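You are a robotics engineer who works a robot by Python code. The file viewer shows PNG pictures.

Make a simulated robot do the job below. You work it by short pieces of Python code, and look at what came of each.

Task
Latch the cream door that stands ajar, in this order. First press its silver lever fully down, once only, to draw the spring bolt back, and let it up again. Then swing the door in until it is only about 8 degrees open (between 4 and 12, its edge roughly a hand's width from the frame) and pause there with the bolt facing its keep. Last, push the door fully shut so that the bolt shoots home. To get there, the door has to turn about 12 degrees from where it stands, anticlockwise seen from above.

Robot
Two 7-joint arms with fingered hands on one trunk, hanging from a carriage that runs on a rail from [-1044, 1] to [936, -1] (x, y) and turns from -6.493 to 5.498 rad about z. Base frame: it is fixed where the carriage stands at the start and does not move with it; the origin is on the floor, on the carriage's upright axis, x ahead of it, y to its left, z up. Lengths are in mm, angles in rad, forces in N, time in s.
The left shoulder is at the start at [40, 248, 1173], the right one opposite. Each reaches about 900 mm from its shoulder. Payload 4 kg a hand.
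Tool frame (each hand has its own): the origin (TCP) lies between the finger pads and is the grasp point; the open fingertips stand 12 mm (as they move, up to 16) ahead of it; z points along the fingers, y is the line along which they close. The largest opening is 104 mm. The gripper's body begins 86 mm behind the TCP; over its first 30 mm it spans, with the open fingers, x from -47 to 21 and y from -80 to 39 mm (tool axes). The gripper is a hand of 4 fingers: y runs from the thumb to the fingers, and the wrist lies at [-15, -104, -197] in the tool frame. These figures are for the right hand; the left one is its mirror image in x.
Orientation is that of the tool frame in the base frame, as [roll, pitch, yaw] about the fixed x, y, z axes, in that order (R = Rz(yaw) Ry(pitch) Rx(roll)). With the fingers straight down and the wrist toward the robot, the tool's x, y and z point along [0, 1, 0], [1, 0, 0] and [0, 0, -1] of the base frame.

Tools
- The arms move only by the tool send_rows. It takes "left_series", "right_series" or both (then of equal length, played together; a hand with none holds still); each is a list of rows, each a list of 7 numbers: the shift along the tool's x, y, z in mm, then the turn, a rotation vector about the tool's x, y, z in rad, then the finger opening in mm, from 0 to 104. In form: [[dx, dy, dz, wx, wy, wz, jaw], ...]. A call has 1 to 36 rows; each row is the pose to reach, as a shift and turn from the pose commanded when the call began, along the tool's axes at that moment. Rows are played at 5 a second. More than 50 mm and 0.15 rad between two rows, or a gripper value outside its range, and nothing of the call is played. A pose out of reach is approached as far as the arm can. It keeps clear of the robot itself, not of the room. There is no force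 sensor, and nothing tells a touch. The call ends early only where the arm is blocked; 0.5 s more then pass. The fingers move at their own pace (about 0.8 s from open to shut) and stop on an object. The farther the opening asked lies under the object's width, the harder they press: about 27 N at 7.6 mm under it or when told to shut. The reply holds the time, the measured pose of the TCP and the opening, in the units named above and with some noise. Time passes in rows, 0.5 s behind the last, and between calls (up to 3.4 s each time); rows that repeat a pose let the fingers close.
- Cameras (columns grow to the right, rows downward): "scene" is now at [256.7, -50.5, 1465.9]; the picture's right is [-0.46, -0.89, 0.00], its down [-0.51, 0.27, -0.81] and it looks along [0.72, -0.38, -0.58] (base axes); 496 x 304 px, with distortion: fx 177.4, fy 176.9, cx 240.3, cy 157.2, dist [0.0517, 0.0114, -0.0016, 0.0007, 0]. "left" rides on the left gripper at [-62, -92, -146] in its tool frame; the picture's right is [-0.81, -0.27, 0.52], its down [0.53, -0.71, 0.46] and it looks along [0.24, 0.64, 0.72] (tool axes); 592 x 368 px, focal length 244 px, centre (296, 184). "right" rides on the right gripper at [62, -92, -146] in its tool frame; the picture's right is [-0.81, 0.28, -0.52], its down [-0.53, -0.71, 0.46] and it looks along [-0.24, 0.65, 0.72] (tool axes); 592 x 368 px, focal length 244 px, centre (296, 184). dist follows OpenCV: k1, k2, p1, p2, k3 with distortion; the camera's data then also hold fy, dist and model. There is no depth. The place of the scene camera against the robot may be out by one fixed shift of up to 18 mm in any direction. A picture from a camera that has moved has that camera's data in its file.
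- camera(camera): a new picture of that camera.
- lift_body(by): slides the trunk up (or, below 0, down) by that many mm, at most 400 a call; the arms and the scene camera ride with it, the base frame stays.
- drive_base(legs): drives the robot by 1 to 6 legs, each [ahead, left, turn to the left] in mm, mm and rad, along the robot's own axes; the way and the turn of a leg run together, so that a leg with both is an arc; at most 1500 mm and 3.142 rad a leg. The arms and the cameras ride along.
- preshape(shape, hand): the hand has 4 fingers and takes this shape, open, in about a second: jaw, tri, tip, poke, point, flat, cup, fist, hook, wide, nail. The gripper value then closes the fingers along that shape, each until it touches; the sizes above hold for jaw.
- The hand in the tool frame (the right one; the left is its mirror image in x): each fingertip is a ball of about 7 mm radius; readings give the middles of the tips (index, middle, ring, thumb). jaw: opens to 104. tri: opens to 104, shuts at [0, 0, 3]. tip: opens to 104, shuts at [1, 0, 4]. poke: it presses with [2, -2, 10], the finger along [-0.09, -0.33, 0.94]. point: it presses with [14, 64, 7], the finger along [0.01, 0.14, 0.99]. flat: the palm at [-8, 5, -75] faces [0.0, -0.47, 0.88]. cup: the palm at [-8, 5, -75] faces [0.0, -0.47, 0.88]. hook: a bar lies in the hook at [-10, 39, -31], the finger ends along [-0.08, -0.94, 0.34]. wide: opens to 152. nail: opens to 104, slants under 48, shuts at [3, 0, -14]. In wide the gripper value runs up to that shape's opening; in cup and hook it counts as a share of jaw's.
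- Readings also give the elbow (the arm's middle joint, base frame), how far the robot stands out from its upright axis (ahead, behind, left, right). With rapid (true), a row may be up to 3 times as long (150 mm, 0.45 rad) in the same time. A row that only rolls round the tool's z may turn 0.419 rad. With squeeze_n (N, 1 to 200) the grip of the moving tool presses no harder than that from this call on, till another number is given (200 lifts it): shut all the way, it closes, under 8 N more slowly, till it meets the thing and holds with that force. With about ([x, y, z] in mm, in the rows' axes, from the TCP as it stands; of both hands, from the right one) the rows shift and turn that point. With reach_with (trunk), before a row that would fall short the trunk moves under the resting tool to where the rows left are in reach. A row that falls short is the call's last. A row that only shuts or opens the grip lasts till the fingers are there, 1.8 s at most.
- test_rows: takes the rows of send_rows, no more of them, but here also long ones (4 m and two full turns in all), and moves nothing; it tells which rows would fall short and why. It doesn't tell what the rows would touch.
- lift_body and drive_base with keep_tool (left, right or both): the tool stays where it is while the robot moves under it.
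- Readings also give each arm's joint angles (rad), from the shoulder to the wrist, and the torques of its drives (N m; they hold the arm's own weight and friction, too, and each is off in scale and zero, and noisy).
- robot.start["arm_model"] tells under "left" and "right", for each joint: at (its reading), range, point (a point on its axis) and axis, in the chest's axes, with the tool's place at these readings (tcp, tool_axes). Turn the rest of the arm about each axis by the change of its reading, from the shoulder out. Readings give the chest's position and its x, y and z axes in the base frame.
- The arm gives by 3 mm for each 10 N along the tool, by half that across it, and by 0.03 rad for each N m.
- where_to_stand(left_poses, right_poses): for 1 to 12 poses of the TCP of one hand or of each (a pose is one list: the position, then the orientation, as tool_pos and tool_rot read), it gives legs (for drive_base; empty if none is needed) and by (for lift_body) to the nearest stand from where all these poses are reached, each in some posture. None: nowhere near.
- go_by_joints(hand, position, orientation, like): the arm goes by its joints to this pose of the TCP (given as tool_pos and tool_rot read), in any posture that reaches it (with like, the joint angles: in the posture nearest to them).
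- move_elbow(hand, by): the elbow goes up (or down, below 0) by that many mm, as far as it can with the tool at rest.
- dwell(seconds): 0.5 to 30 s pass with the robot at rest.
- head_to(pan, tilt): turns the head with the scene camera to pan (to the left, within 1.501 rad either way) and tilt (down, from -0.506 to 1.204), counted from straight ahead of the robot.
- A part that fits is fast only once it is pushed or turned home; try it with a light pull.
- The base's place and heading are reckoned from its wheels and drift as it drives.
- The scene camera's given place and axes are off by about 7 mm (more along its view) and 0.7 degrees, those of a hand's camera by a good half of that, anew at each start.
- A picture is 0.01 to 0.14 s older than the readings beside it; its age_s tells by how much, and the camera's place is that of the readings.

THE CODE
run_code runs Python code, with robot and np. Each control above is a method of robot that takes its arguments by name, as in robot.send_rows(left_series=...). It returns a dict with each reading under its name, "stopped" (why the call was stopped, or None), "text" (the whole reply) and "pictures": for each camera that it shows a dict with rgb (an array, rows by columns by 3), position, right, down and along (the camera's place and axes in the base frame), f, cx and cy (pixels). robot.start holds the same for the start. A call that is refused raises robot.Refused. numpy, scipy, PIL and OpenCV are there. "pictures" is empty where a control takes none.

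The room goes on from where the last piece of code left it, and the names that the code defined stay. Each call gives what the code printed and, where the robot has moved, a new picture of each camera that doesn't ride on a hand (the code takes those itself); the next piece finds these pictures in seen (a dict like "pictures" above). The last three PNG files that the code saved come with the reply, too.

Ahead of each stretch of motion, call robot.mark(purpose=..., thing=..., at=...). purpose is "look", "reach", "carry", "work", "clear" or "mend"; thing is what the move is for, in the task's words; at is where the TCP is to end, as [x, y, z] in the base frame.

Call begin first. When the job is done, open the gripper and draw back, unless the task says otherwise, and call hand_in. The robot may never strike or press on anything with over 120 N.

Request:
begin()

```text
The code runs in /workdir/runs/start0.
t: 0.0
left_tool_pos: [536.2, 375.0, 1194.9]
left_tool_rot: [-3.14, -0.001, 1.572]
left_grip_width: 103.5
left_shape: jaw
left_fingertips: [[-5.3, 58.1, 2.7], [10.8, 58.4, 4.5], [27.9, 60.0, 0.4], [-1.2, -59.4, 1.6]]
left_joint angles: [1.536, 1.178, -0.911, 1.789, 1.337, -1.639, 0.52]
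left_joint torques: [12.93, 0.7, 5.88, -1.3, -0.19, 0.83, 0.13]
left_elbow: [186.3, 537.9, 1183.4]
right_tool_pos: [435.7, -462.7, 1238.9]
right_tool_rot: [-3.141, 0.0, 1.57]
right_grip_width: 103.8
right_shape: jaw
right_fingertips: [[6.3, 58.3, 3.3], [-10.6, 59.0, 3.7], [-28.7, 59.0, -0.5], [0.6, -59.5, 2.4]]
right_joint angles: [0.255, 1.726, 0.389, 1.855, 1.707, -1.524, 0.342]
right_joint torques: [5.66, 12.6, 7.33, -1.35, -0.07, 0.57, 0.0]
right_elbow: [53.1, -564.9, 1239.2]
trunk travel left (down, up): [-375.0, 388.0]
robot x, y, heading: [-0.1, 0.8, -0.001]
stands out: [613.0, 94.0, 615.0, 636.0]
chest position: [1.1, 0.3, 1172.6]
chest axes: [[1.0, 0.0, 0.0], [0.0, 1.0, 0.0], [0.0, 0.0, 1.0]]
head pan, tilt: [-0.482, 0.62]
at 0 s; pictures: scene
```

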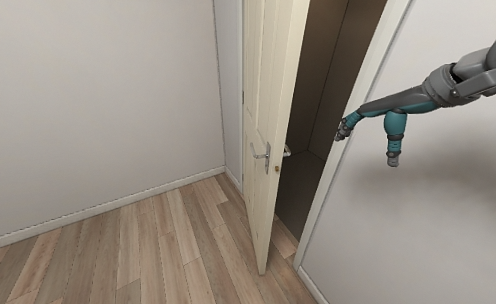

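```python
import numpy as np, cv2, json
from PIL import Image
s=robot.start
print(s.keys())
print(s['text'])
print(json.dumps(s['arm_model'],default=lambda o:np.asarray(o).tolist()))
p=s['pictures']['scene']
print({k:v for k,v in p.items() if k!='rgb'})
def save(img,name,sc=1,crop=None):
    a=np.asarray(img)
    if crop: a=a[crop[1]:crop[3],crop[0]:crop[2]]
    Image.fromarray(cv2.resize(a,None,fx=sc,fy=sc,interpolation=cv2.INTER_CUBIC)).save(name)
save(p['rgb'],'s0.png',3)
L=robot.camera(camera='left');R=robot.camera(camera='right')
print(L['text'],R['text'])
save(L['pictures']['left']['rgb'],'l0.png',2)
save(R['pictures']['right']['rgb'],'r0.png',2)
```

```text
dict_keys(['stopped', 'text', 't', 'left_tool_pos', 'left_tool_rot', 'left_grip_width', 'left_shape', 'left_fingertips', 'left_joint angles', 'left_joint torques', 'left_elbow', 'right_tool_pos', 'right_tool_rot', 'right_grip_width', 'right_shape', 'right_fingertips', 'right_joint angles', 'right_joint torques', 'right_elbow', 'trunk travel left (down, up)', 'robot x, y, heading', 'stands out', 'chest position', 'chest axes', 'head pan, tilt', 'pictures', 'arm_model'])
t: 0.0
left_tool_pos: [536.2, 375.0, 1194.9]
left_tool_rot: [-3.14, -0.001, 1.572]
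left_grip_width: 103.5
left_shape: jaw
left_fingertips: [[-5.3, 58.1, 2.7], [10.8, 58.4, 4.5], [27.9, 60.0, 0.4], [-1.2, -59.4, 1.6]]
left_joint angles: [1.536, 1.178, -0.911, 1.789, 1.337, -1.639, 0.52]
left_joint torques: [12.93, 0.7, 5.88, -1.3, -0.19, 0.83, 0.13]
left_elbow: [186.3, 537.9, 1183.4]
right_tool_pos: [435.7, -462.7, 1238.9]
right_tool_rot: [-3.141, 0.0, 1.57]
right_grip_width: 103.8
right_shape: jaw
right_fingertips: [[6.3, 58.3, 3.3], [-10.6, 59.0, 3.7], [-28.7, 59.0, -0.5], [0.6, -59.5, 2.4]]
right_joint angles: [0.255, 1.726, 0.389, 1.855, 1.707, -1.524, 0.342]
right_joint torques: [5.66, 12.6, 7.33, -1.35, -0.07, 0.57, 0.0]
right_elbow: [53.1, -564.9, 1239.2]
trunk travel left (down, up): [-375.0, 388.0]
robot x, y, heading: [-0.1, 0.8, -0.001]
stands out: [613.0, 94.0, 615.0, 636.0]
chest position: [1.1, 0.3, 1172.6]
chest axes: [[1.0, 0.0, 0.0], [0.0, 1.0, 0.0], [0.0, 0.0, 1.0]]
head pan, tilt: [-0.482, 0.62]
{"left": {"at": [1.53606, 1.17827, -0.91193, 1.78949, 1.33692, -1.63904, 0.52046], "range": [[-1.15192, 2.96706], [-0.40143, 2.56563], [-2.56563, 2.56563], [0.03491, 2.51327], [-2.86234, 2.86234], [-2.00713, 2.00713], [-3.00197, 3.00197]], "point": [[40.0, 176.5, 0.0], [40.0, 248.3, 0.0], [77.2, 338.2, -1.3], [187.1, 538.8, 13.8], [276.8, 508.7, 82.0], [432.3, 390.3, 219.6], [465.4, 390.3, 175.6]], "axis": [[0.0, -1.0, 0.0], [0.0346, 0.0, 0.9994], [-0.3823, -0.924, 0.0133], [0.538, -0.2342, -0.8098], [-0.6505, 0.4956, -0.5755], [-0.3969, -0.8679, -0.2988], [-0.6017, 0.0002, 0.7987]], "slides": [false, false, false, false, false, false, false], "tcp": [536.7, 375.2, 22.3], "tool_axes": [[-0.0003, 1.0, -0.0004], [1.0, 0.0003, -0.0001], [-0.0001, -0.0004, -1.0]]}, "right": {"at": [0.25464, 1.72683, 0.38938, 1.85616, 1.70746, -1.52437, 0.34121], "range":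 [[-1.15192, 2.96706], [-0.40143, 2.56563], [-2.56563, 2.56563], [0.03491, 2.51327], [-2.86234, 2.86234], [-2.00713, 2.00713], [-3.00197, 3.00197]], "point": [[40.0, -176.5, 0.0], [40.0, -248.3, 0.0], [36.2, -344.4, 14.7], [51.9, -567.0, 67.1], [145.4, -558.0, 136.3], [331.7, -478.0, 262.9], [364.8, -478.0, 219.0]], "axis": [[0.0, -1.0, 0.0], [-0.9677, 0.0, -0.252], [-0.0391, -0.9879, 0.1503], [-0.5977, 0.1437, 0.7887], [0.7794, 0.3346, 0.5296], [0.2675, -0.9422, 0.2016], [0.6021, 0.0001, -0.7984]], "slides": [false, false, false, false, false, false, false], "tcp": [436.2, -463.0, 65.7], "tool_axes": [[-0.0004, 1.0, -0.0001], [1.0, 0.0004, 0.0003], [0.0003, -0.0001, -1.0]]}}
{'position': array([ 256.7,  -50.5, 1465.9]), 'right': array([-0.4635, -0.8861,  0.    ]), 'down': array([-0.5146,  0.2692, -0.8141]), 'along': array([ 0.7214, -0.3774, -0.5807]), 'f': 177.4, 'cx': 240.3, 'cy': 157.2, 'fy': 176.9, 'dist': array([ 0.0517,  0.0114, -0.0016,  0.0007,  0.    ]), 'model': 'radial', 'age_s': 0.02}
taken taken
at 0 s; pictures: s0.png, l0.png, r0.png
```

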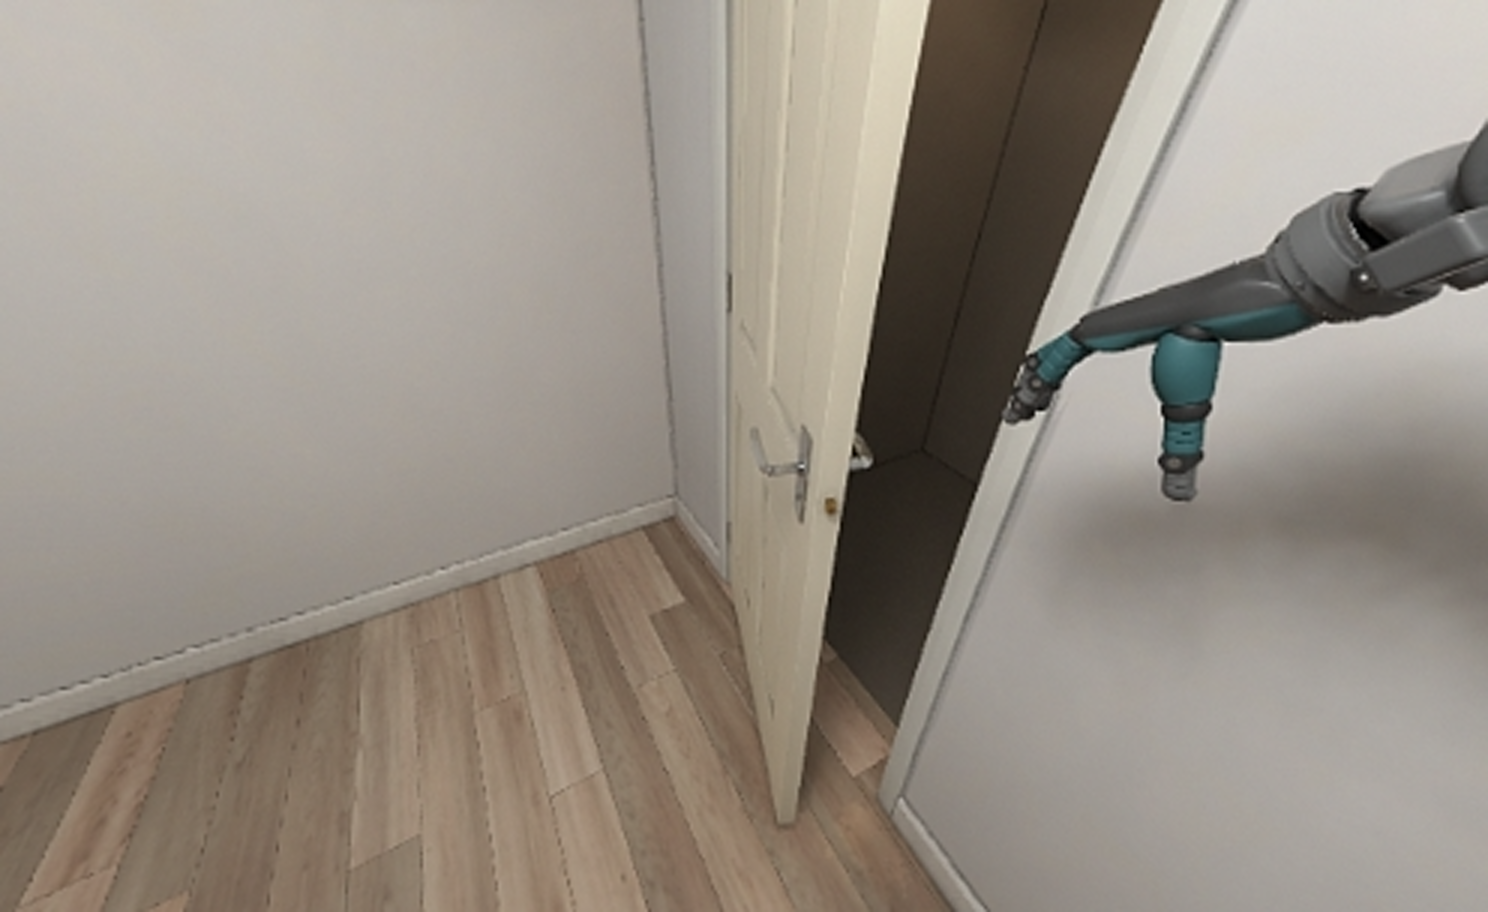

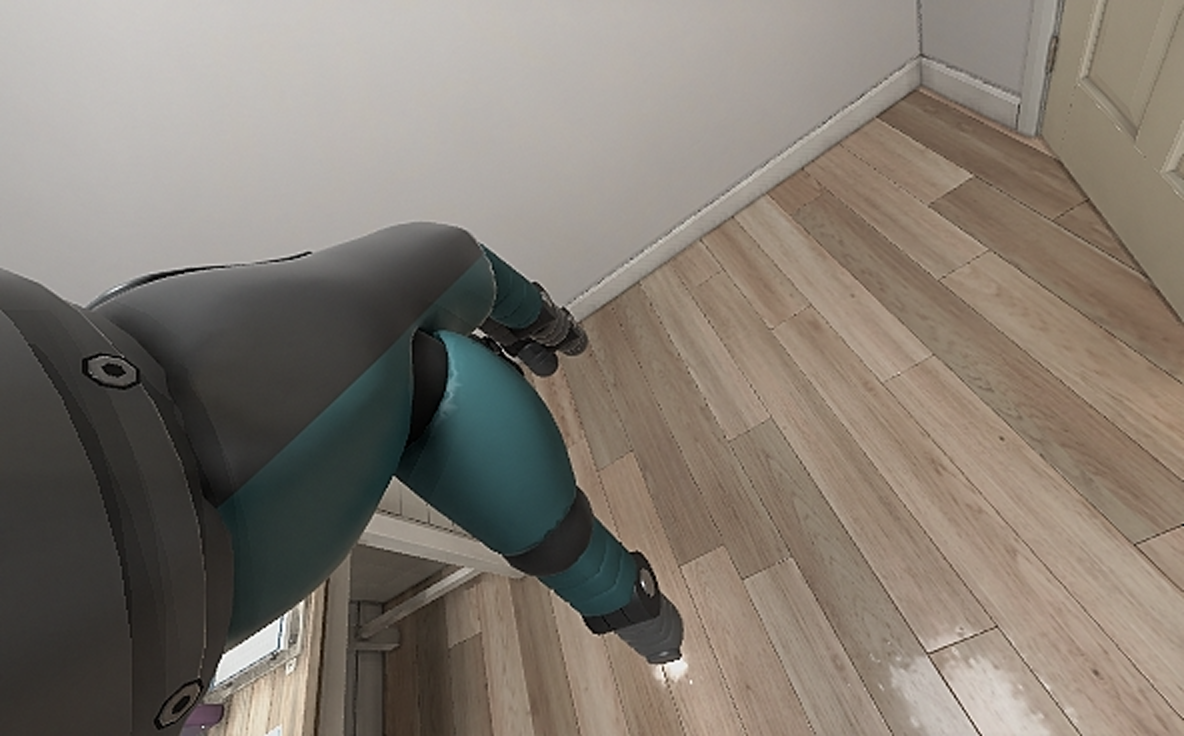

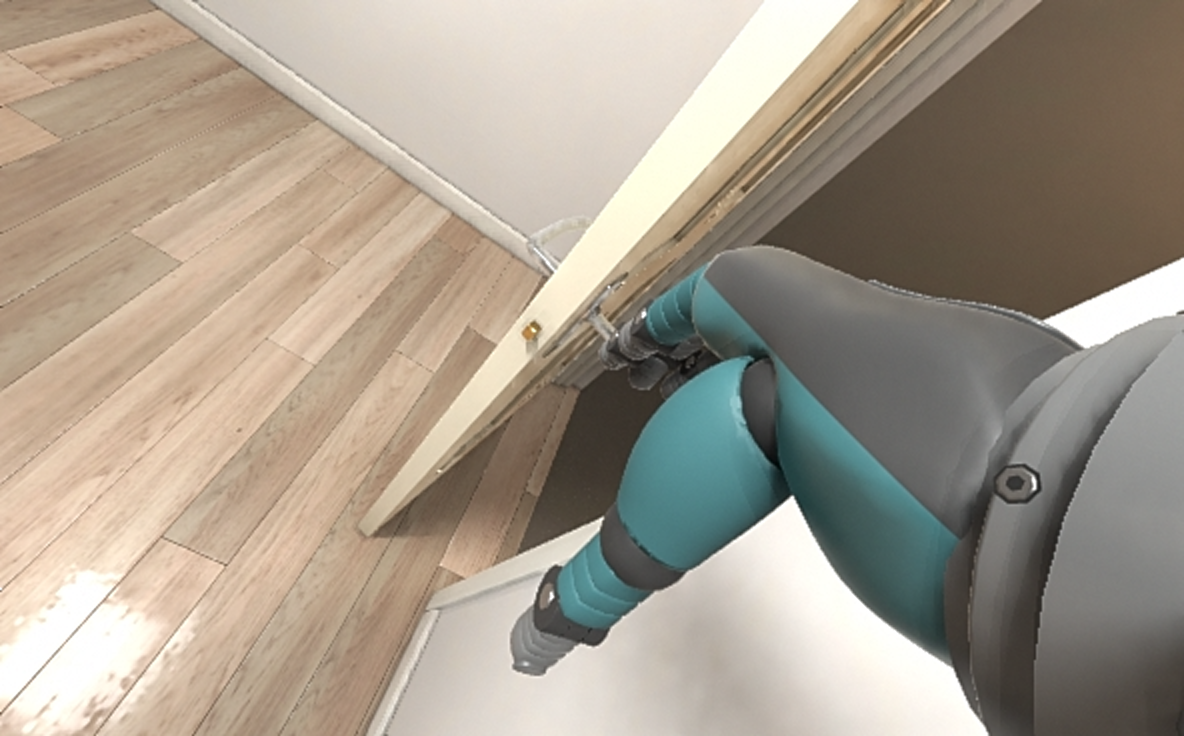

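```python
from scipy.spatial.transform import Rotation as Rot
S0=s['pictures']['scene'];L0=L['pictures']['left'];R0=R['pictures']['right']
for P in (L0,R0): print({k:v for k,v in P.items() if k!='rgb'})
def camR(P):
    return np.array([P['right'],P['down'],P['along']],float)
def ray(P,u,v):
    K=np.array([[P['f'],0,P['cx']],[0,P.get('fy',P['f']),P['cy']],[0,0,1.]])
    d=np.array(P.get('dist',np.zeros(5)),float)
    n=cv2.undistortPointsIter(np.array([[[u,v]]],float),K,d,None,None,(3,100,1e-9))[0,0]
    r=camR(P).T@np.array([n[0],n[1],1]);return np.array(P['position'],float),r/np.linalg.norm(r)
def proj(P,X):
    X=np.atleast_2d(np.array(X,float))
    K=np.array([[P['f'],0,P['cx']],[0,P.get('fy',P['f']),P['cy']],[0,0,1.]])
    d=np.array(P.get('dist',np.zeros(5)),float)
    Xc=(X-np.array(P['position']))@camR(P).T
    return cv2.projectPoints(Xc,np.zeros(3),np.zeros(3),K,d)[0][:,0]
def onz(P,u,v,z=0):
    o,r=ray(P,u,v);return o+r*(z-o[2])/r[2]
def tri(*obs):
    A=np.zeros((3,3));b=np.zeros(3);rs=[]
    for P,u,v in obs:
        o,r=ray(P,u,v);M=np.eye(3)-np.outer(r,r);A+=M;b+=M@o;rs.append((o,M))
    X=np.linalg.solve(A,b);return X,[round(float(np.linalg.norm(M@(X-o))),1) for o,M in rs]
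def zoom(P,name,crop,sc,pts=None,step=10):
    a=np.asarray(P['rgb'])[crop[1]:crop[3],crop[0]:crop[2]]
    a=cv2.resize(a,None,fx=sc,fy=sc,interpolation=cv2.INTER_CUBIC).copy()
    f=lambda u,v:(int(round((u-crop[0]+.5)*sc)),int(round((v-crop[1]+.5)*sc)))
    for u in range(-(-crop[0]//step)*step,crop[2],step):
        x=f(u,0)[0];cv2.line(a,(x,0),(x,8),(255,0,0),1);cv2.putText(a,str(u),(x-12,22),0,.4,(255,0,0),1)
    for v in range(-(-crop[1]//step)*step,crop[3],step):
        y=f(0,v)[1];cv2.line(a,(0,y),(8,y),(255,0,0),1);cv2.putText(a,str(v),(10,y+4),0,.4,(255,0,0),1)
    if pts is not None:
        for u,v in pts: cv2.circle(a,f(u,v),3,(0,255,0),1)
    Image.fromarray(a).save(name)
zoom(S0,'a.png',(230,120,310,190),12)
zoom(R0,'b.png',(245,95,335,190),10)
zoom(S0,'c.png',(215,150,340,304),7)
```

```text
{'position': array([ 445.8,  312.6, 1341.2]), 'right': array([-0.275 , -0.8101, -0.5178]), 'down': array([-0.7145,  0.5326, -0.4538]), 'along': array([ 0.6434,  0.2452, -0.7252]), 'f': 244.4, 'cx': 296.0, 'cy': 184.0, 'age_s': 0.028}
{'position': array([ 344.7, -399.5, 1385.2]), 'right': array([ 0.2754, -0.8105,  0.5169]), 'down': array([-0.712 , -0.5333, -0.4568]), 'along': array([ 0.6459, -0.2423, -0.7239]), 'f': 244.4, 'cx': 296.0, 'cy': 184.0, 'age_s': 0.036}
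at 0 s; pictures: a.png, b.png, c.png
```

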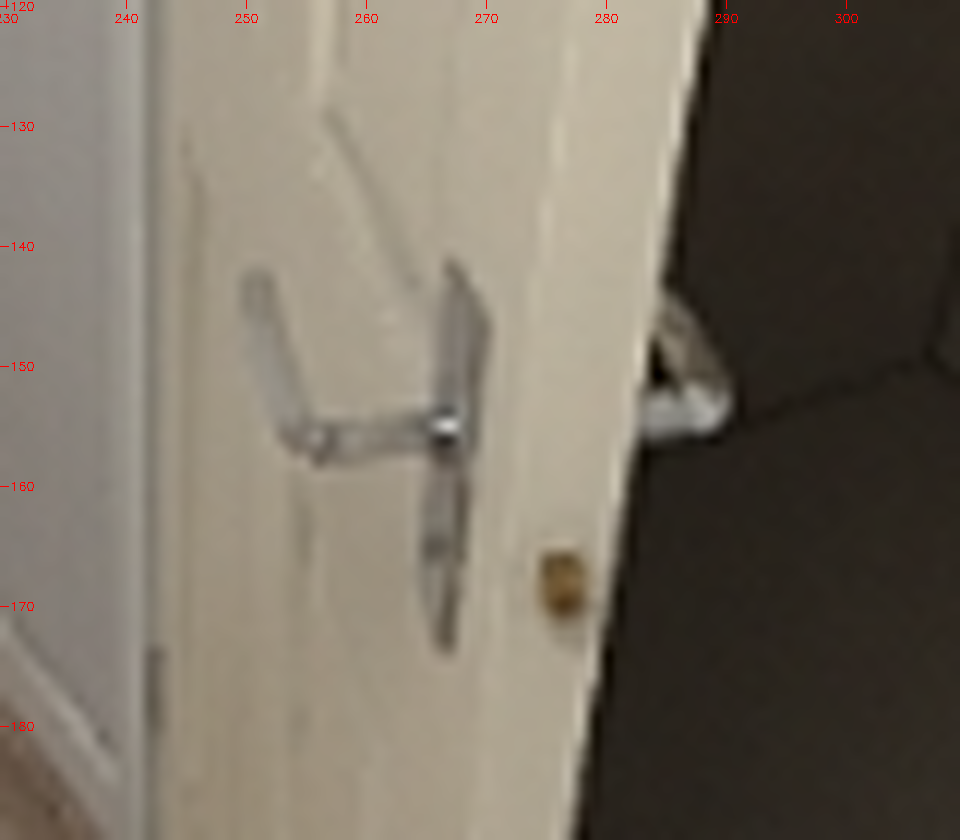

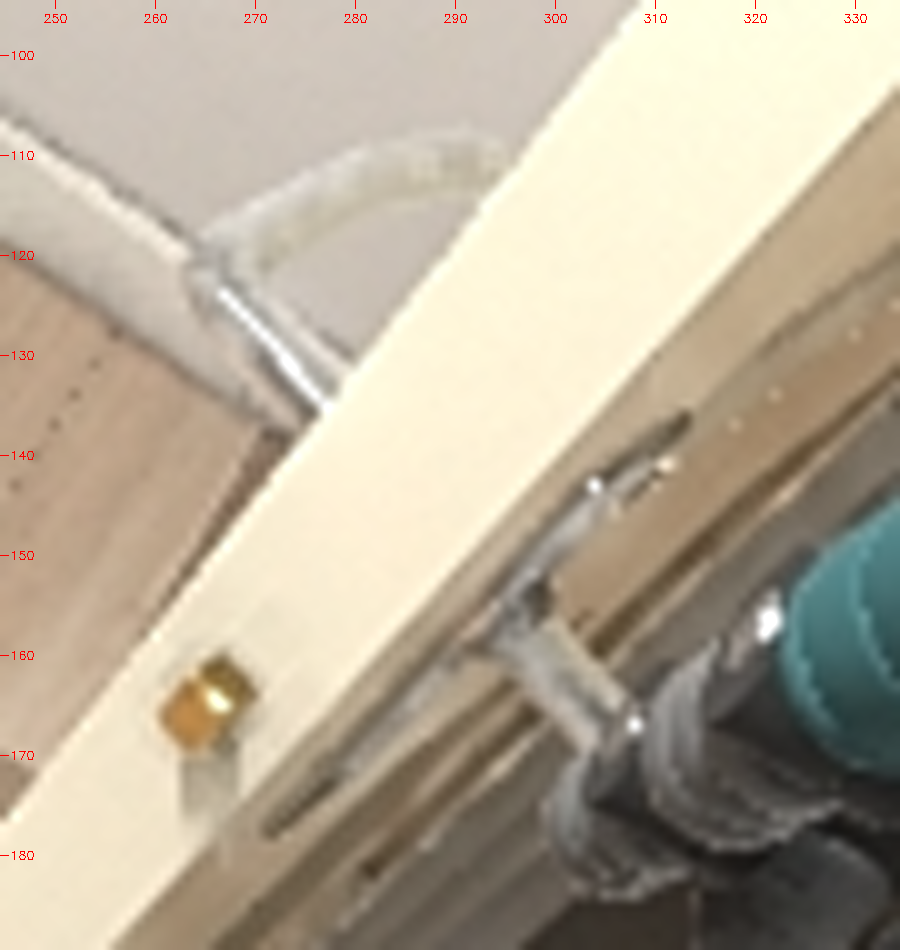

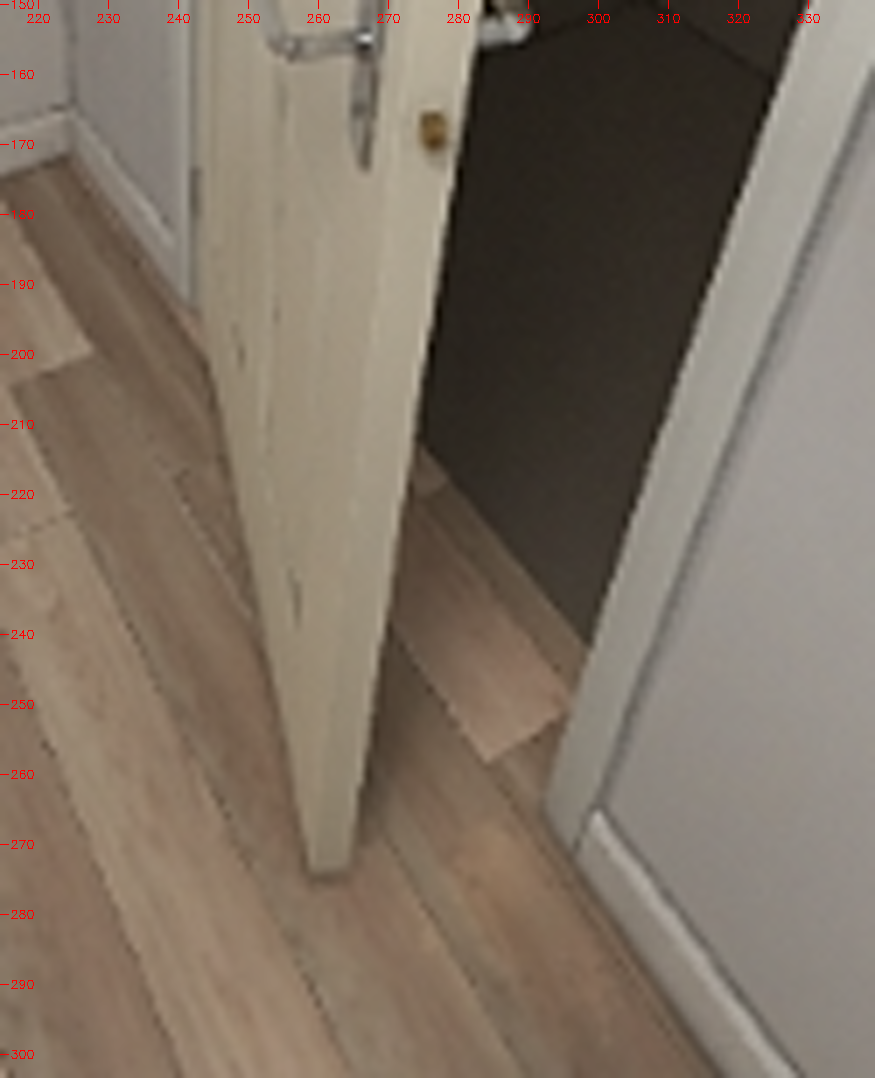

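```python
np.set_printoptions(precision=1,suppress=True,linewidth=150)
print('bolt',tri((S0,276.3,168.3),(R0,265,165)))
print('neck out',tri((S0,255,156.2),(R0,266.3,122)))
print('inner neck',tri((S0,288.5,154),(R0,305,167)))
print('door foot',tri((S0,258.5,274),(R0,359/2,529/2)), tri((S0,264.5,274),(R0,369/2,537/2)))
print(onz(S0,258.5,274,8),onz(S0,264.5,274,8),onz(R0,359/2,529/2,8),onz(R0,369/2,537/2,8))
print('casing',onz(S0,292.6,266),onz(S0,297,272.5),onz(R0,427/2,607/2), tri((S0,292.6,266),(R0,427/2,607/2)))
print('skirt',onz(S0,317.5,303), onz(S0,224.5,171.5),onz(S0,240,193),onz(L0,920/2,86/2),onz(L0,1018/2,130/2),onz(L0,1033/2,137/2))
print('door bottom',onz(S0,243,194,8),onz(S0,250,232,8),onz(L0,1042/2,135/2,8),onz(L0,1183/2,322/2,8))
print('threshold',onz(S0,275,213),onz(S0,298.5,241.5))
print('hinge',tri((S0,242.4,177),(L0,1053/2,53/2)))
zoom(L0,'a.png',(440,0,592,170),6)
zoom(R0,'b.png',(160,160,320,368),5)
```

```text
bolt (array([ 694.2, -450.2,  995.8]), [4.0, 4.0])
neck out (array([ 790.8, -404.2, 1012.6]), [3.6, 3.6])
inner neck (array([ 714.4, -522.2, 1035.2]), [1.9, 1.9])
door foot (array([ 697.6, -436.2,   10. ]), [9.2, 9.2]) (array([ 679.6, -468.2,   28.2]), [2.1, 2.1])
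[ 707.5 -435.1    8. ] [ 687.7 -473.8    8. ] [ 688.9 -438.3    8. ] [ 682.4 -469.6    8. ]
casing [ 638.2 -694.7    0. ] [ 591.  -693.8    0. ] [ 597.6 -682.9    0. ] (array([ 597.6, -659.2,   91.3]), [17.3, 17.3])
skirt [ 404.  -689.5    0. ] [1891.7 -678.     0. ] [1472.6 -682.8    0. ] [1886.6 -689.2    0. ] [1500.8 -698.2    0. ] [1451.1 -698.7    0. ]
door bottom [1437.8 -701.7    8. ] [1016.1 -544.3    8. ] [1434.4 -708.     8. ] [ 831.1 -486.6    8. ]
threshold [1080.8 -866.     0. ] [ 760.1 -867.9    0. ]
hinge (array([1421.9, -683.7,  276.7]), [0.1, 0.1])
at 0 s; pictures: a.png, b.png
```

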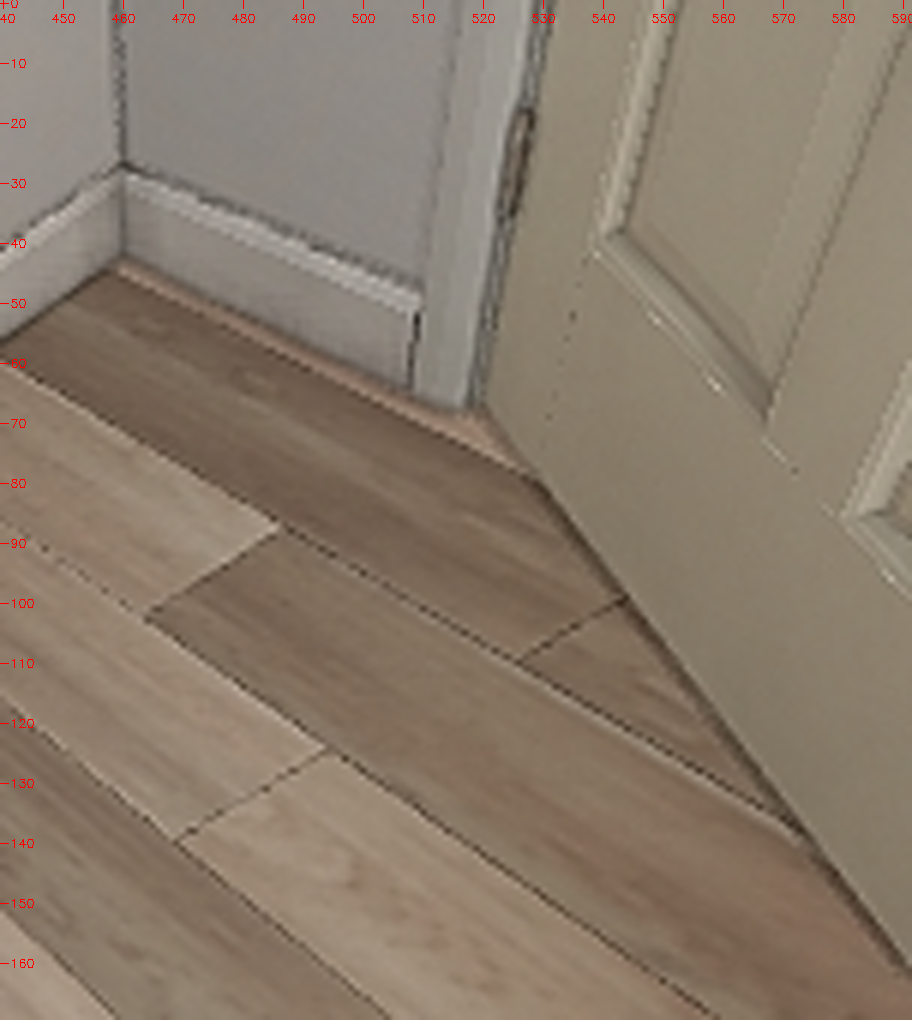

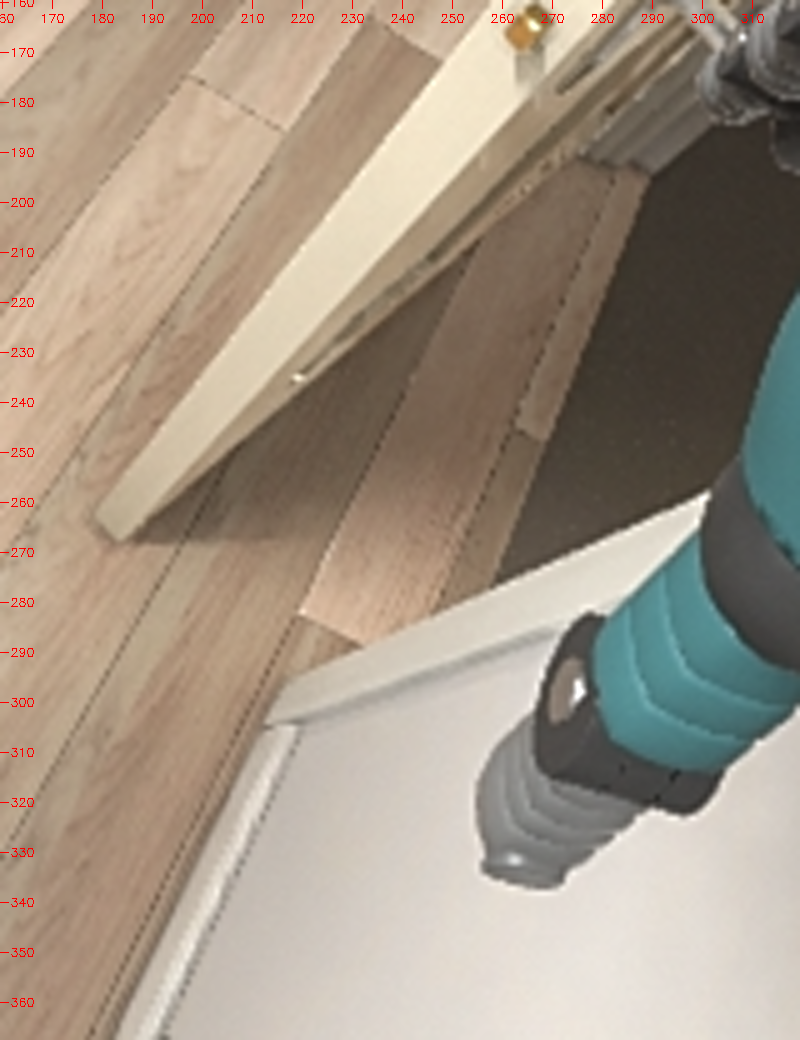

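```python
from scipy.optimize import least_squares
AM=s['arm_model']
def fk(hand,q):
    m=AM[hand];Rr=np.eye(3);tt=np.zeros(3);pts=[]
    for i in range(7):
        p=np.array(m['point'][i]);a=np.array(m['axis'][i]);a=a/np.linalg.norm(a)
        pts.append(Rr@p+tt)
        Ri=Rot.from_rotvec(a*(q[i]-m['at'][i])).as_matrix()
        tt=Rr@(p-Ri@p)+tt;Rr=Rr@Ri
    return Rr@np.array(m['tcp'])+tt, Rr@np.array(m['tool_axes']).T, np.array(pts)
def Rz(a): return Rot.from_euler('z',a).as_matrix()
def ik(hand,P,Rm,q0,stand):
    x0,th,z=stand;c=np.array([x0,0,z]);Pc=Rz(-th)@(P-c);Rc=Rz(-th)@Rm
    rg=np.array(AM[hand]['range'])
    def f(q):
        p,r,_=fk(hand,q)
        return np.r_[(p-Pc),300*Rot.from_matrix(Rc.T@r).as_rotvec(),3*(q-q0)]
    o=least_squares(f,np.clip(q0,rg[:,0]+.02,rg[:,1]-.02),bounds=(rg[:,0]+.01,rg[:,1]-.01))
    return o.x,np.linalg.norm(o.fun[:6]),(Rz(th)@fk(hand,o.x)[2].T).T+c
H=np.array([1425.,-692,0]);UP=np.array([0,0,1.])
def dax(a):
    a=np.radians(a);return np.array([np.cos(a),-np.sin(a),0]),np.array([np.sin(a),np.cos(a),0])
def leverpose(a,phi,pitch=20,back=0,r=70,sp=700,off=52,z=1005):
    t,n=dax(a);A=H-sp*t+off*n+z*UP
    R0_=np.array([t,UP,-n]).T@Rot.from_rotvec([np.radians(pitch),0,0]).as_matrix()
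    Q=Rot.from_rotvec(n*np.radians(phi)).as_matrix()
    return A+Q@(r*t)-back*(Q@R0_)[:,2],Q@R0_
def interp(P0,Ra,P1,Rb,N):
    w=Rot.from_matrix(Ra.T@Rb).as_rotvec()
    return [(P0+(P1-P0)*k/N,Ra@Rot.from_rotvec(w*k/N).as_matrix()) for k in range(1,N+1)]
print(leverpose(20,0))
np.set_printoptions(precision=2)
for stand in [(450,-1.05,1173),(400,-1.05,1173),(500,-0.9,1173),(450,-1.2,1173),(550,-1.05,1173)]:
    print('stand',stand)
    q=np.array(AM['left']['at']);p,r,_=fk('left',q);P=Rz(stand[1])@p+[stand[0],0,stand[2]];Rm=Rz(stand[1])@r
    for nm,tg in [('pre',leverpose(20,0,back=100)),('grip',leverpose(20,0)),('down',leverpose(20,45)),('up',leverpose(20,0)),('8',leverpose(8,0)),('0',leverpose(0,0))]:
        for a,b in interp(P,Rm,*tg,6): q,e,pts=ik('left',a,b,q,stand)
        P,Rm=tg;print(nm,q,round(e,1),pts[3].round(),pts[5].round())
    q=np.array(AM['right']['at']);p,r,_=fk('right',q);p=p+[0,0,1173]
    for k in range(1,7): q,e,pts=ik('right',p,r,q,(stand[0]*k/6,stand[1]*k/6,1173))
    print('right',q,round(e,1),pts[3].round())
def rpy(Rm): return Rot.from_matrix(Rm).as_euler('xyz').tolist()
w=robot.where_to_stand(left_poses=[list(map(float,a))+rpy(b) for a,b in [leverpose(20,0,back=100),leverpose(20,45),leverpose(8,0),leverpose(0,0)]])
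print(w)
```

```text
(array([ 850.8, -427.7, 1005. ]), array([[ 0.9, -0.1, -0.3],
       [-0.3, -0.3, -0.9],
       [ 0. ,  0.9, -0.3]]))
stand (450, -1.05, 1173)
pre [ 0.95  1.44 -1.39  2.06  0.97  0.67  0.31] 0.0 [ 992.  192. 1135.] [ 973. -137. 1009.]
grip [ 0.94  1.12 -1.37  1.87  1.03  0.58  0.17] 0.0 [ 997.  107. 1079.] [ 941. -225.  974.]
down [ 0.79  1.07 -1.36  1.9   1.46  0.58  0.42] 0.0 [ 986.  108. 1050.] [ 897. -209.  923.]
up [ 0.94  1.12 -1.37  1.87  1.03  0.58  0.17] 0.0 [ 997.  107. 1080.] [ 941. -225.  974.]
8 [ 0.82  0.69 -1.13  1.68  1.56  0.38 -0.58] 0.0 [ 948.    3. 1000.] [ 854. -336.  974.]
0 [ 0.88  0.4  -1.1   1.39  1.74  0.41 -0.87] 0.0 [895. -77. 986.] [ 810. -419.  974.]
right [-0.17  1.99  0.75  1.99  2.41 -1.25 -0.35] 0.0 [  28. -343. 1317.]
stand (400, -1.05, 1173)
pre [ 2.48  1.99 -2.56  2.21  2.85 -0.42 -1.57] 101.2 [ 873.  285. 1065.] [ 951.  -59. 1090.]
grip [ 2.43  1.67 -2.56  2.27  2.85 -0.1  -1.43] 172.4 [ 922.  242. 1145.] [ 908. -110. 1123.]
down [ 1.73  0.91 -2.51  1.8   1.73  1.05  0.62] 0.0 [ 955.   24. 1182.] [ 897. -209.  923.]
up [ 1.88  0.93 -2.56  1.75  1.46  1.06  0.15] 0.0 [ 955.   36. 1212.] [ 941. -225.  974.]
8 [ 1.71  0.63 -2.33  1.59  1.94  0.99 -0.2 ] 0.0 [ 922.  -65. 1190.] [ 854. -336.  974.]
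0 [ 1.61  0.39 -2.22  1.32  2.18  0.95 -0.33] 0.0 [ 876. -131. 1167.] [ 810. -419.  974.]
right [-0.31  2.12  0.85  1.94  2.43 -1.16 -0.31] 0.0 [  13. -357. 1346.]
stand (500, -0.9, 1173)
pre [ 0.5   1.08 -0.83  2.07  0.51  0.37  0.58] 0.0 [ 998.  215. 1030.] [ 973. -137. 1009.]
grip [ 0.63  0.77 -0.97  1.84  0.42  0.31  0.55] 0.0 [983. 125. 982.] [ 941. -225.  974.]
down [ 0.35  0.64 -0.8   1.87  0.75  0.14  0.75] 0.0 [928. 142. 923.] [ 897. -209.  923.]
up [ 0.63  0.77 -0.97  1.84  0.41  0.31  0.55] 0.0 [983. 125. 981.] [ 941. -225.  974.]
8 [ 0.56  0.24 -0.79  1.59  0.28  0.05  0.29] 0.0 [881.  11. 913.] [ 854. -336.  974.]
0 [ 0.6  -0.12 -0.64  1.25  0.14  0.07  0.12] 0.0 [799. -70. 923.] [ 810. -419.  974.]
right [ 0.34  1.55  0.53  2.09  2.19 -1.67 -0.14] 0.0 [  90. -405. 1189.]
stand (450, -1.2, 1173)
pre [ 1.15  1.68 -1.68  2.16  1.06  0.77  0.22] 0.0 [ 998.  175. 1171.] [ 973. -137. 1009.]
grip [ 1.14  1.36 -1.67  1.99  1.24  0.73  0.02] 0.0 [1017.   83. 1129.] [ 941. -225.  974.]
down [ 1.02  1.29 -1.71  2.01  1.6   0.8   0.37] 0.0 [1015.   68. 1107.] [ 897. -209.  923.]
up [ 1.14  1.36 -1.67  1.99  1.24  0.73  0.02] 0.0 [1017.   83. 1129.] [ 941. -225.  974.]
8 [ 1.12  0.97 -1.56  1.82  1.83  0.69 -0.6 ] 0.0 [ 997.  -32. 1083.] [ 854. -336.  974.]
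0 [ 1.15  0.69 -1.53  1.56  2.04  0.74 -0.81] 0.0 [ 956. -110. 1064.] [ 810. -419.  974.]
right [-0.41  2.17  0.92  1.88  2.51 -1.17 -0.47] 0.0 [  32. -311. 1352.]
stand (550, -1.05, 1173)
pre [ 1.12  1.37 -1.64  2.29 -1.79 -0.62  2.94] 0.1 [1098.  170. 1129.] [ 973. -137. 1009.]
grip [ 1.09  1.03 -1.61  2.06 -1.64 -0.61  2.77] 0.0 [1098.   72. 1083.] [ 941. -225.  974.]
down [ 0.23  0.77 -0.8   2.05 -1.52 -0.29  2.99] 1.1 [1006.  126.  936.] [ 896. -209.  924.]
up [ 0.53  0.94 -0.97  2.06 -1.99 -0.32  2.92] 0.0 [1060.  106.  999.] [ 941. -225.  974.]
8 [ 0.29  0.13 -0.52  1.78 -2.16  0.11  2.46] 0.0 [867.   1. 870.] [ 854. -336.  974.]
0 [ 0.4  -0.17 -0.46  1.46 -2.32  0.04  2.36] 0.0 [800. -76. 892.] [ 810. -419.  974.]
right [ 0.19  1.69  0.54  2.01  2.31 -1.55 -0.36] 0.0 [  85. -331. 1231.]
{'stopped': None, 'text': 'legs: [[225.7, -0.2, 0.0], [0.0, 0.0, -1.571]]\nby: 0.0', 'legs': [[225.7, -0.2, 0.0], [0.0, 0.0, -1.571]], 'by': 0.0, 'pictures': {}}
at 0 s; pictures: scene
```

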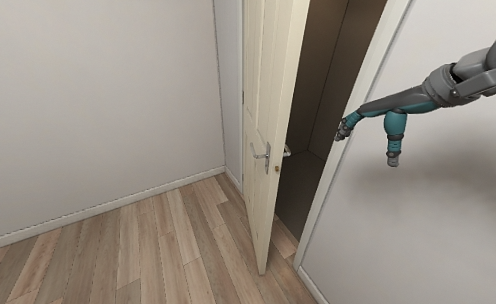

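```python
robot.mark(purpose='reach',thing='silver lever of the cream door',at=[1050,-275,1195])
r=robot.drive_base(legs=[[415,240,-1.05]],keep_tool='right')
print(r['text'])
```

```text
t: 10.0
left_tool_pos: [1048.1, -285.7, 1195.3]
left_tool_rot: [3.14, 0.0, 0.511]
left_grip_width: 103.5
left_shape: jaw
left_fingertips: [[-5.3, 58.1, 2.7], [10.8, 58.4, 4.5], [27.9, 60.0, 0.4], [-1.2, -59.4, 1.6]]
left_joint angles: [1.536, 1.178, -0.911, 1.789, 1.337, -1.639, 0.52]
left_joint torques: [12.81, 0.62, 5.93, -1.3, -0.23, 0.83, 0.14]
left_elbow: [1020.0, 100.2, 1186.5]
right_tool_pos: [431.3, -462.9, 1239.1]
right_tool_rot: [-3.141, 0.002, 1.562]
right_grip_width: 103.8
right_shape: jaw
right_fingertips: [[6.3, 58.3, 3.3], [-10.6, 59.0, 3.7], [-28.7, 59.0, -0.5], [0.6, -59.5, 2.4]]
right_joint angles: [-0.129, 1.974, 0.714, 1.991, 2.419, -1.267, -0.36]
right_joint torques: [6.33, 9.4, 6.81, -3.77, 0.41, 0.51, 0.03]
right_elbow: [27.9, -334.9, 1313.2]
trunk travel left (down, up): [-375.0, 388.0]
robot x, y, heading: [460.6, 1.3, -1.058]
stands out: [613.0, 94.0, 615.0, 619.0]
chest position: [458.4, -1.1, 1172.7]
chest axes: [[0.4892, -0.8722, 0.0001], [0.8722, 0.4892, -0.0004], [0.0003, 0.0002, 1.0]]
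head pan, tilt: [-0.482, 0.62]
cut short: leg 1
at 10 s; pictures: scene
```

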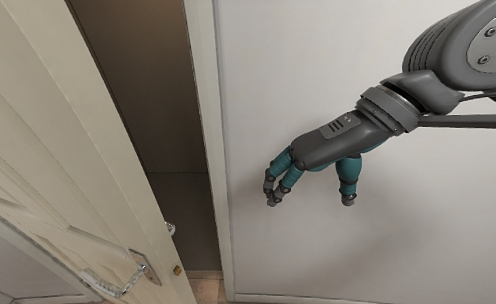

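```python
S1=seen['scene']
robot.mark(purpose='look',thing='silver lever of the cream door',at=[1048,-286,1195])
r=robot.head_to(pan=0.1,tilt=0.92)
S2=robot.camera(camera='scene')['pictures']['scene']
L2=robot.camera(camera='left')['pictures']['left'];R2=robot.camera(camera='right')['pictures']['right']
for P in (S1,S2,L2,R2): print({k:v for k,v in P.items() if k!='rgb'})
save(S2['rgb'],'a.png',3);save(L2['rgb'],'b.png',2);save(R2['rgb'],'c.png',2)
```

```text
{'position': array([ 539.5, -248.9, 1466. ]), 'right': array([-1.  , -0.03,  0.  ]), 'down': array([-0.02,  0.58, -0.81]), 'along': array([ 0.02, -0.81, -0.58]), 'f': 177.4, 'cx': 240.3, 'cy': 157.2, 'fy': 176.9, 'dist': array([ 0.05,  0.01, -0.  ,  0.  ,  0.  ]), 'model': 'radial', 'age_s': 0.048}
{'position': array([ 588.3, -213.8, 1435.8]), 'right': array([-0.82, -0.57,  0.  ]), 'down': array([-0.45,  0.65, -0.61]), 'along': array([ 0.35, -0.5 , -0.8 ]), 'f': 177.4, 'cx': 240.3, 'cy': 157.2, 'fy': 176.9, 'dist': array([ 0.05,  0.01, -0.  ,  0.  ,  0.  ]), 'model': 'radial', 'age_s': 0.041}
{'position': array([ 948.9, -234.1, 1342.2]), 'right': array([-0.84, -0.16, -0.52]), 'down': array([ 0.11,  0.88, -0.46]), 'along': array([ 0.53, -0.44, -0.73]), 'f': 244.4, 'cx': 296.0, 'cy': 184.0, 'age_s': 0.015}
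{'position': array([ 340.6, -399.4, 1386.2]), 'right': array([ 0.27, -0.81,  0.52]), 'down': array([-0.72, -0.53, -0.45]), 'along': array([ 0.64, -0.25, -0.73]), 'f': 244.4, 'cx': 296.0, 'cy': 184.0, 'age_s': 0.023}
at 11 s; pictures: scene, a.png, b.png, c.png
```

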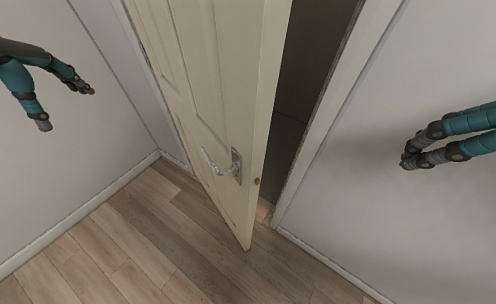

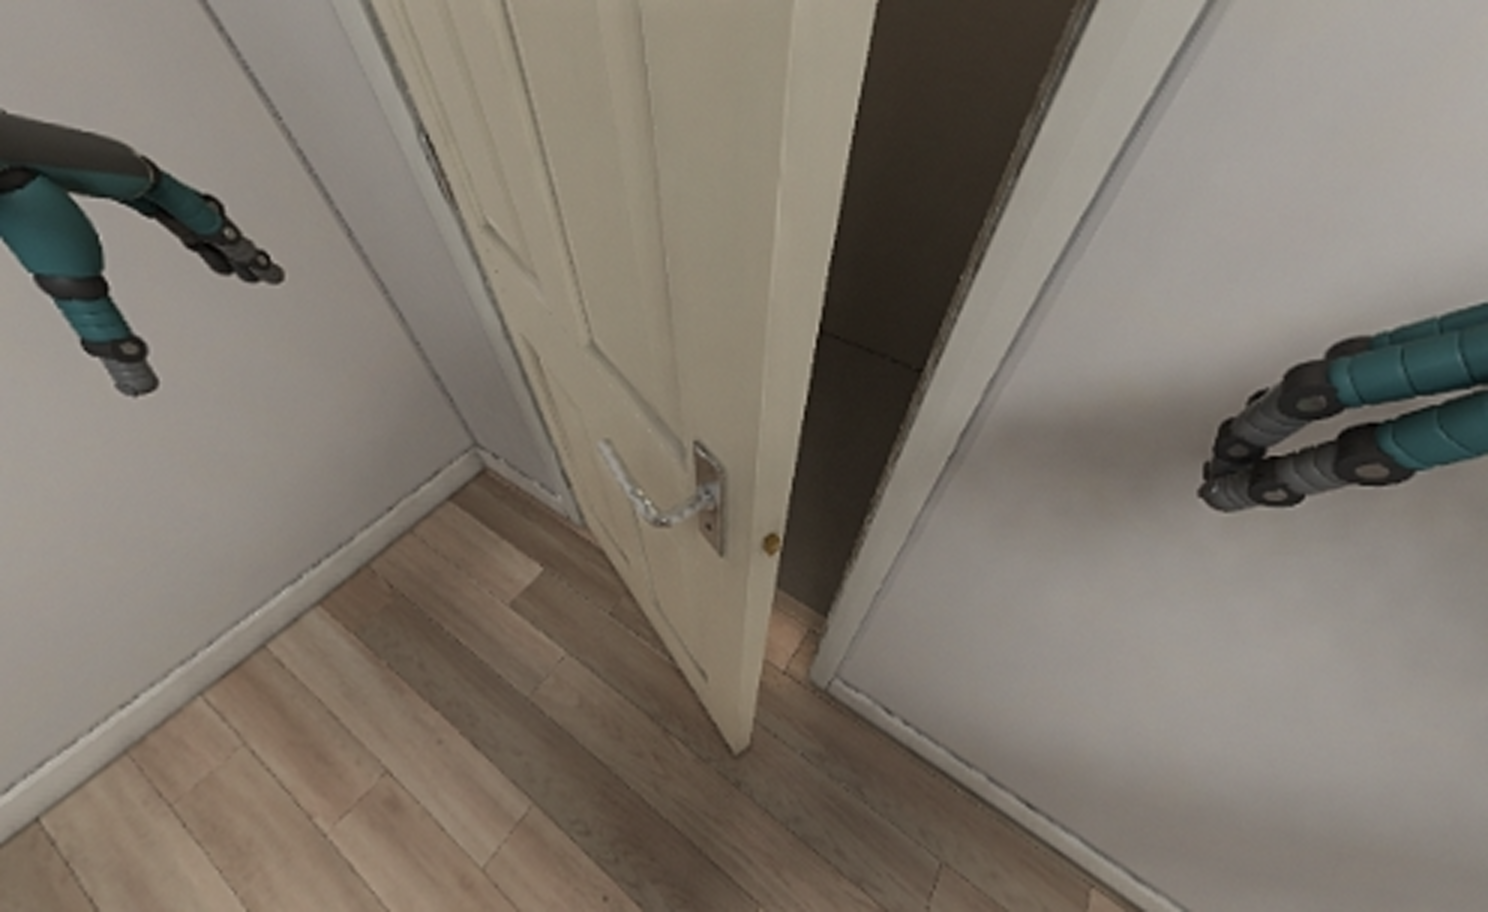

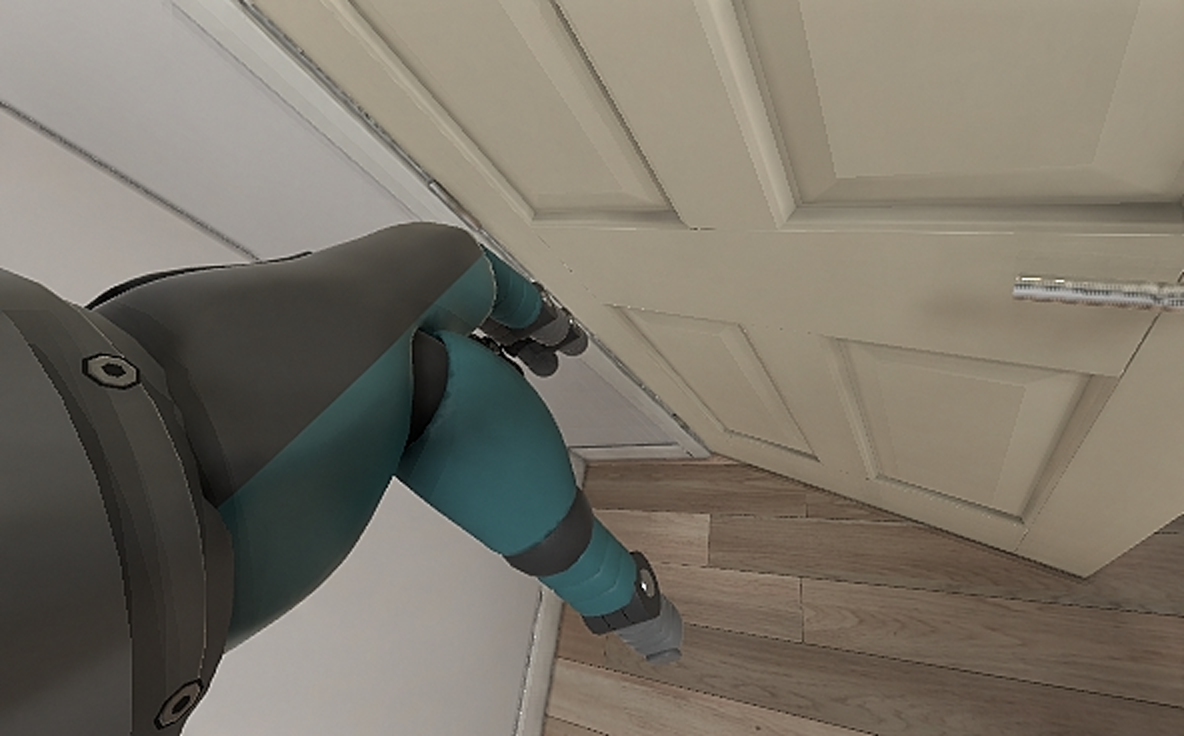

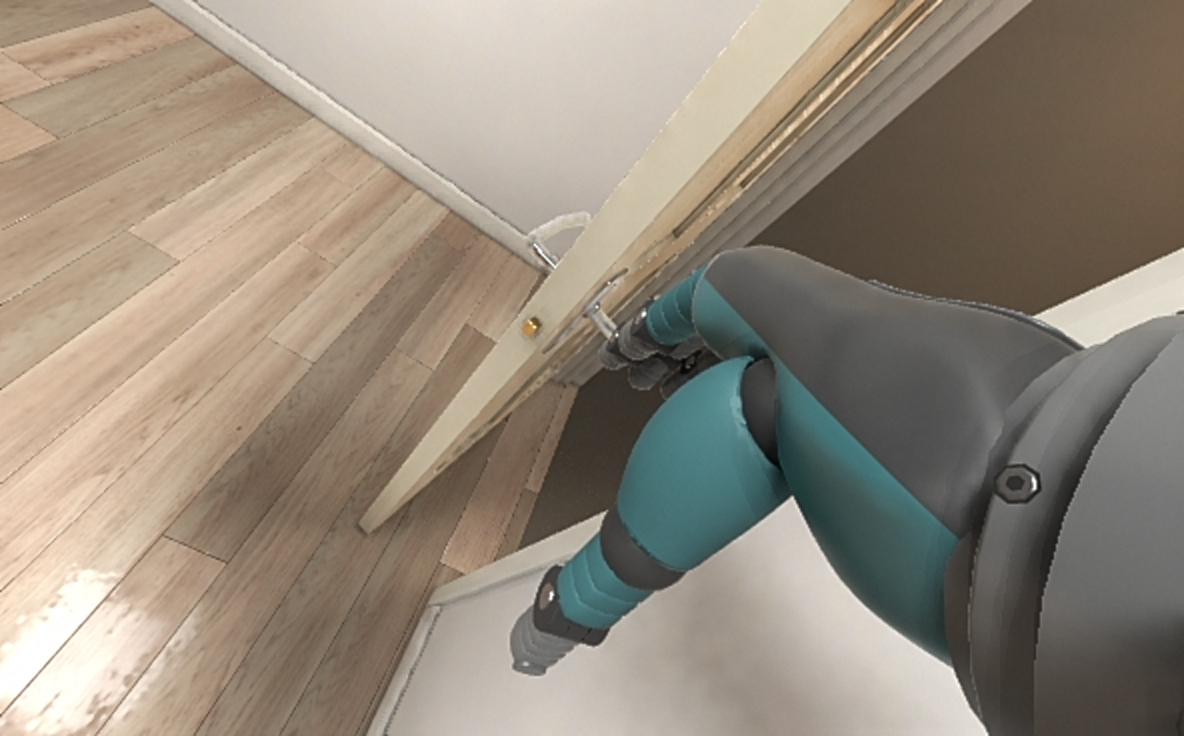

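```python
zoom(S2,'a.png',(190,135,275,200),12)
zoom(L2,'b.png',(490,120,592,200),10)
zoom(S1,'c.png',(65,215,195,304),8)
```

```text
at 11 s; pictures: a.png, b.png, c.png
```

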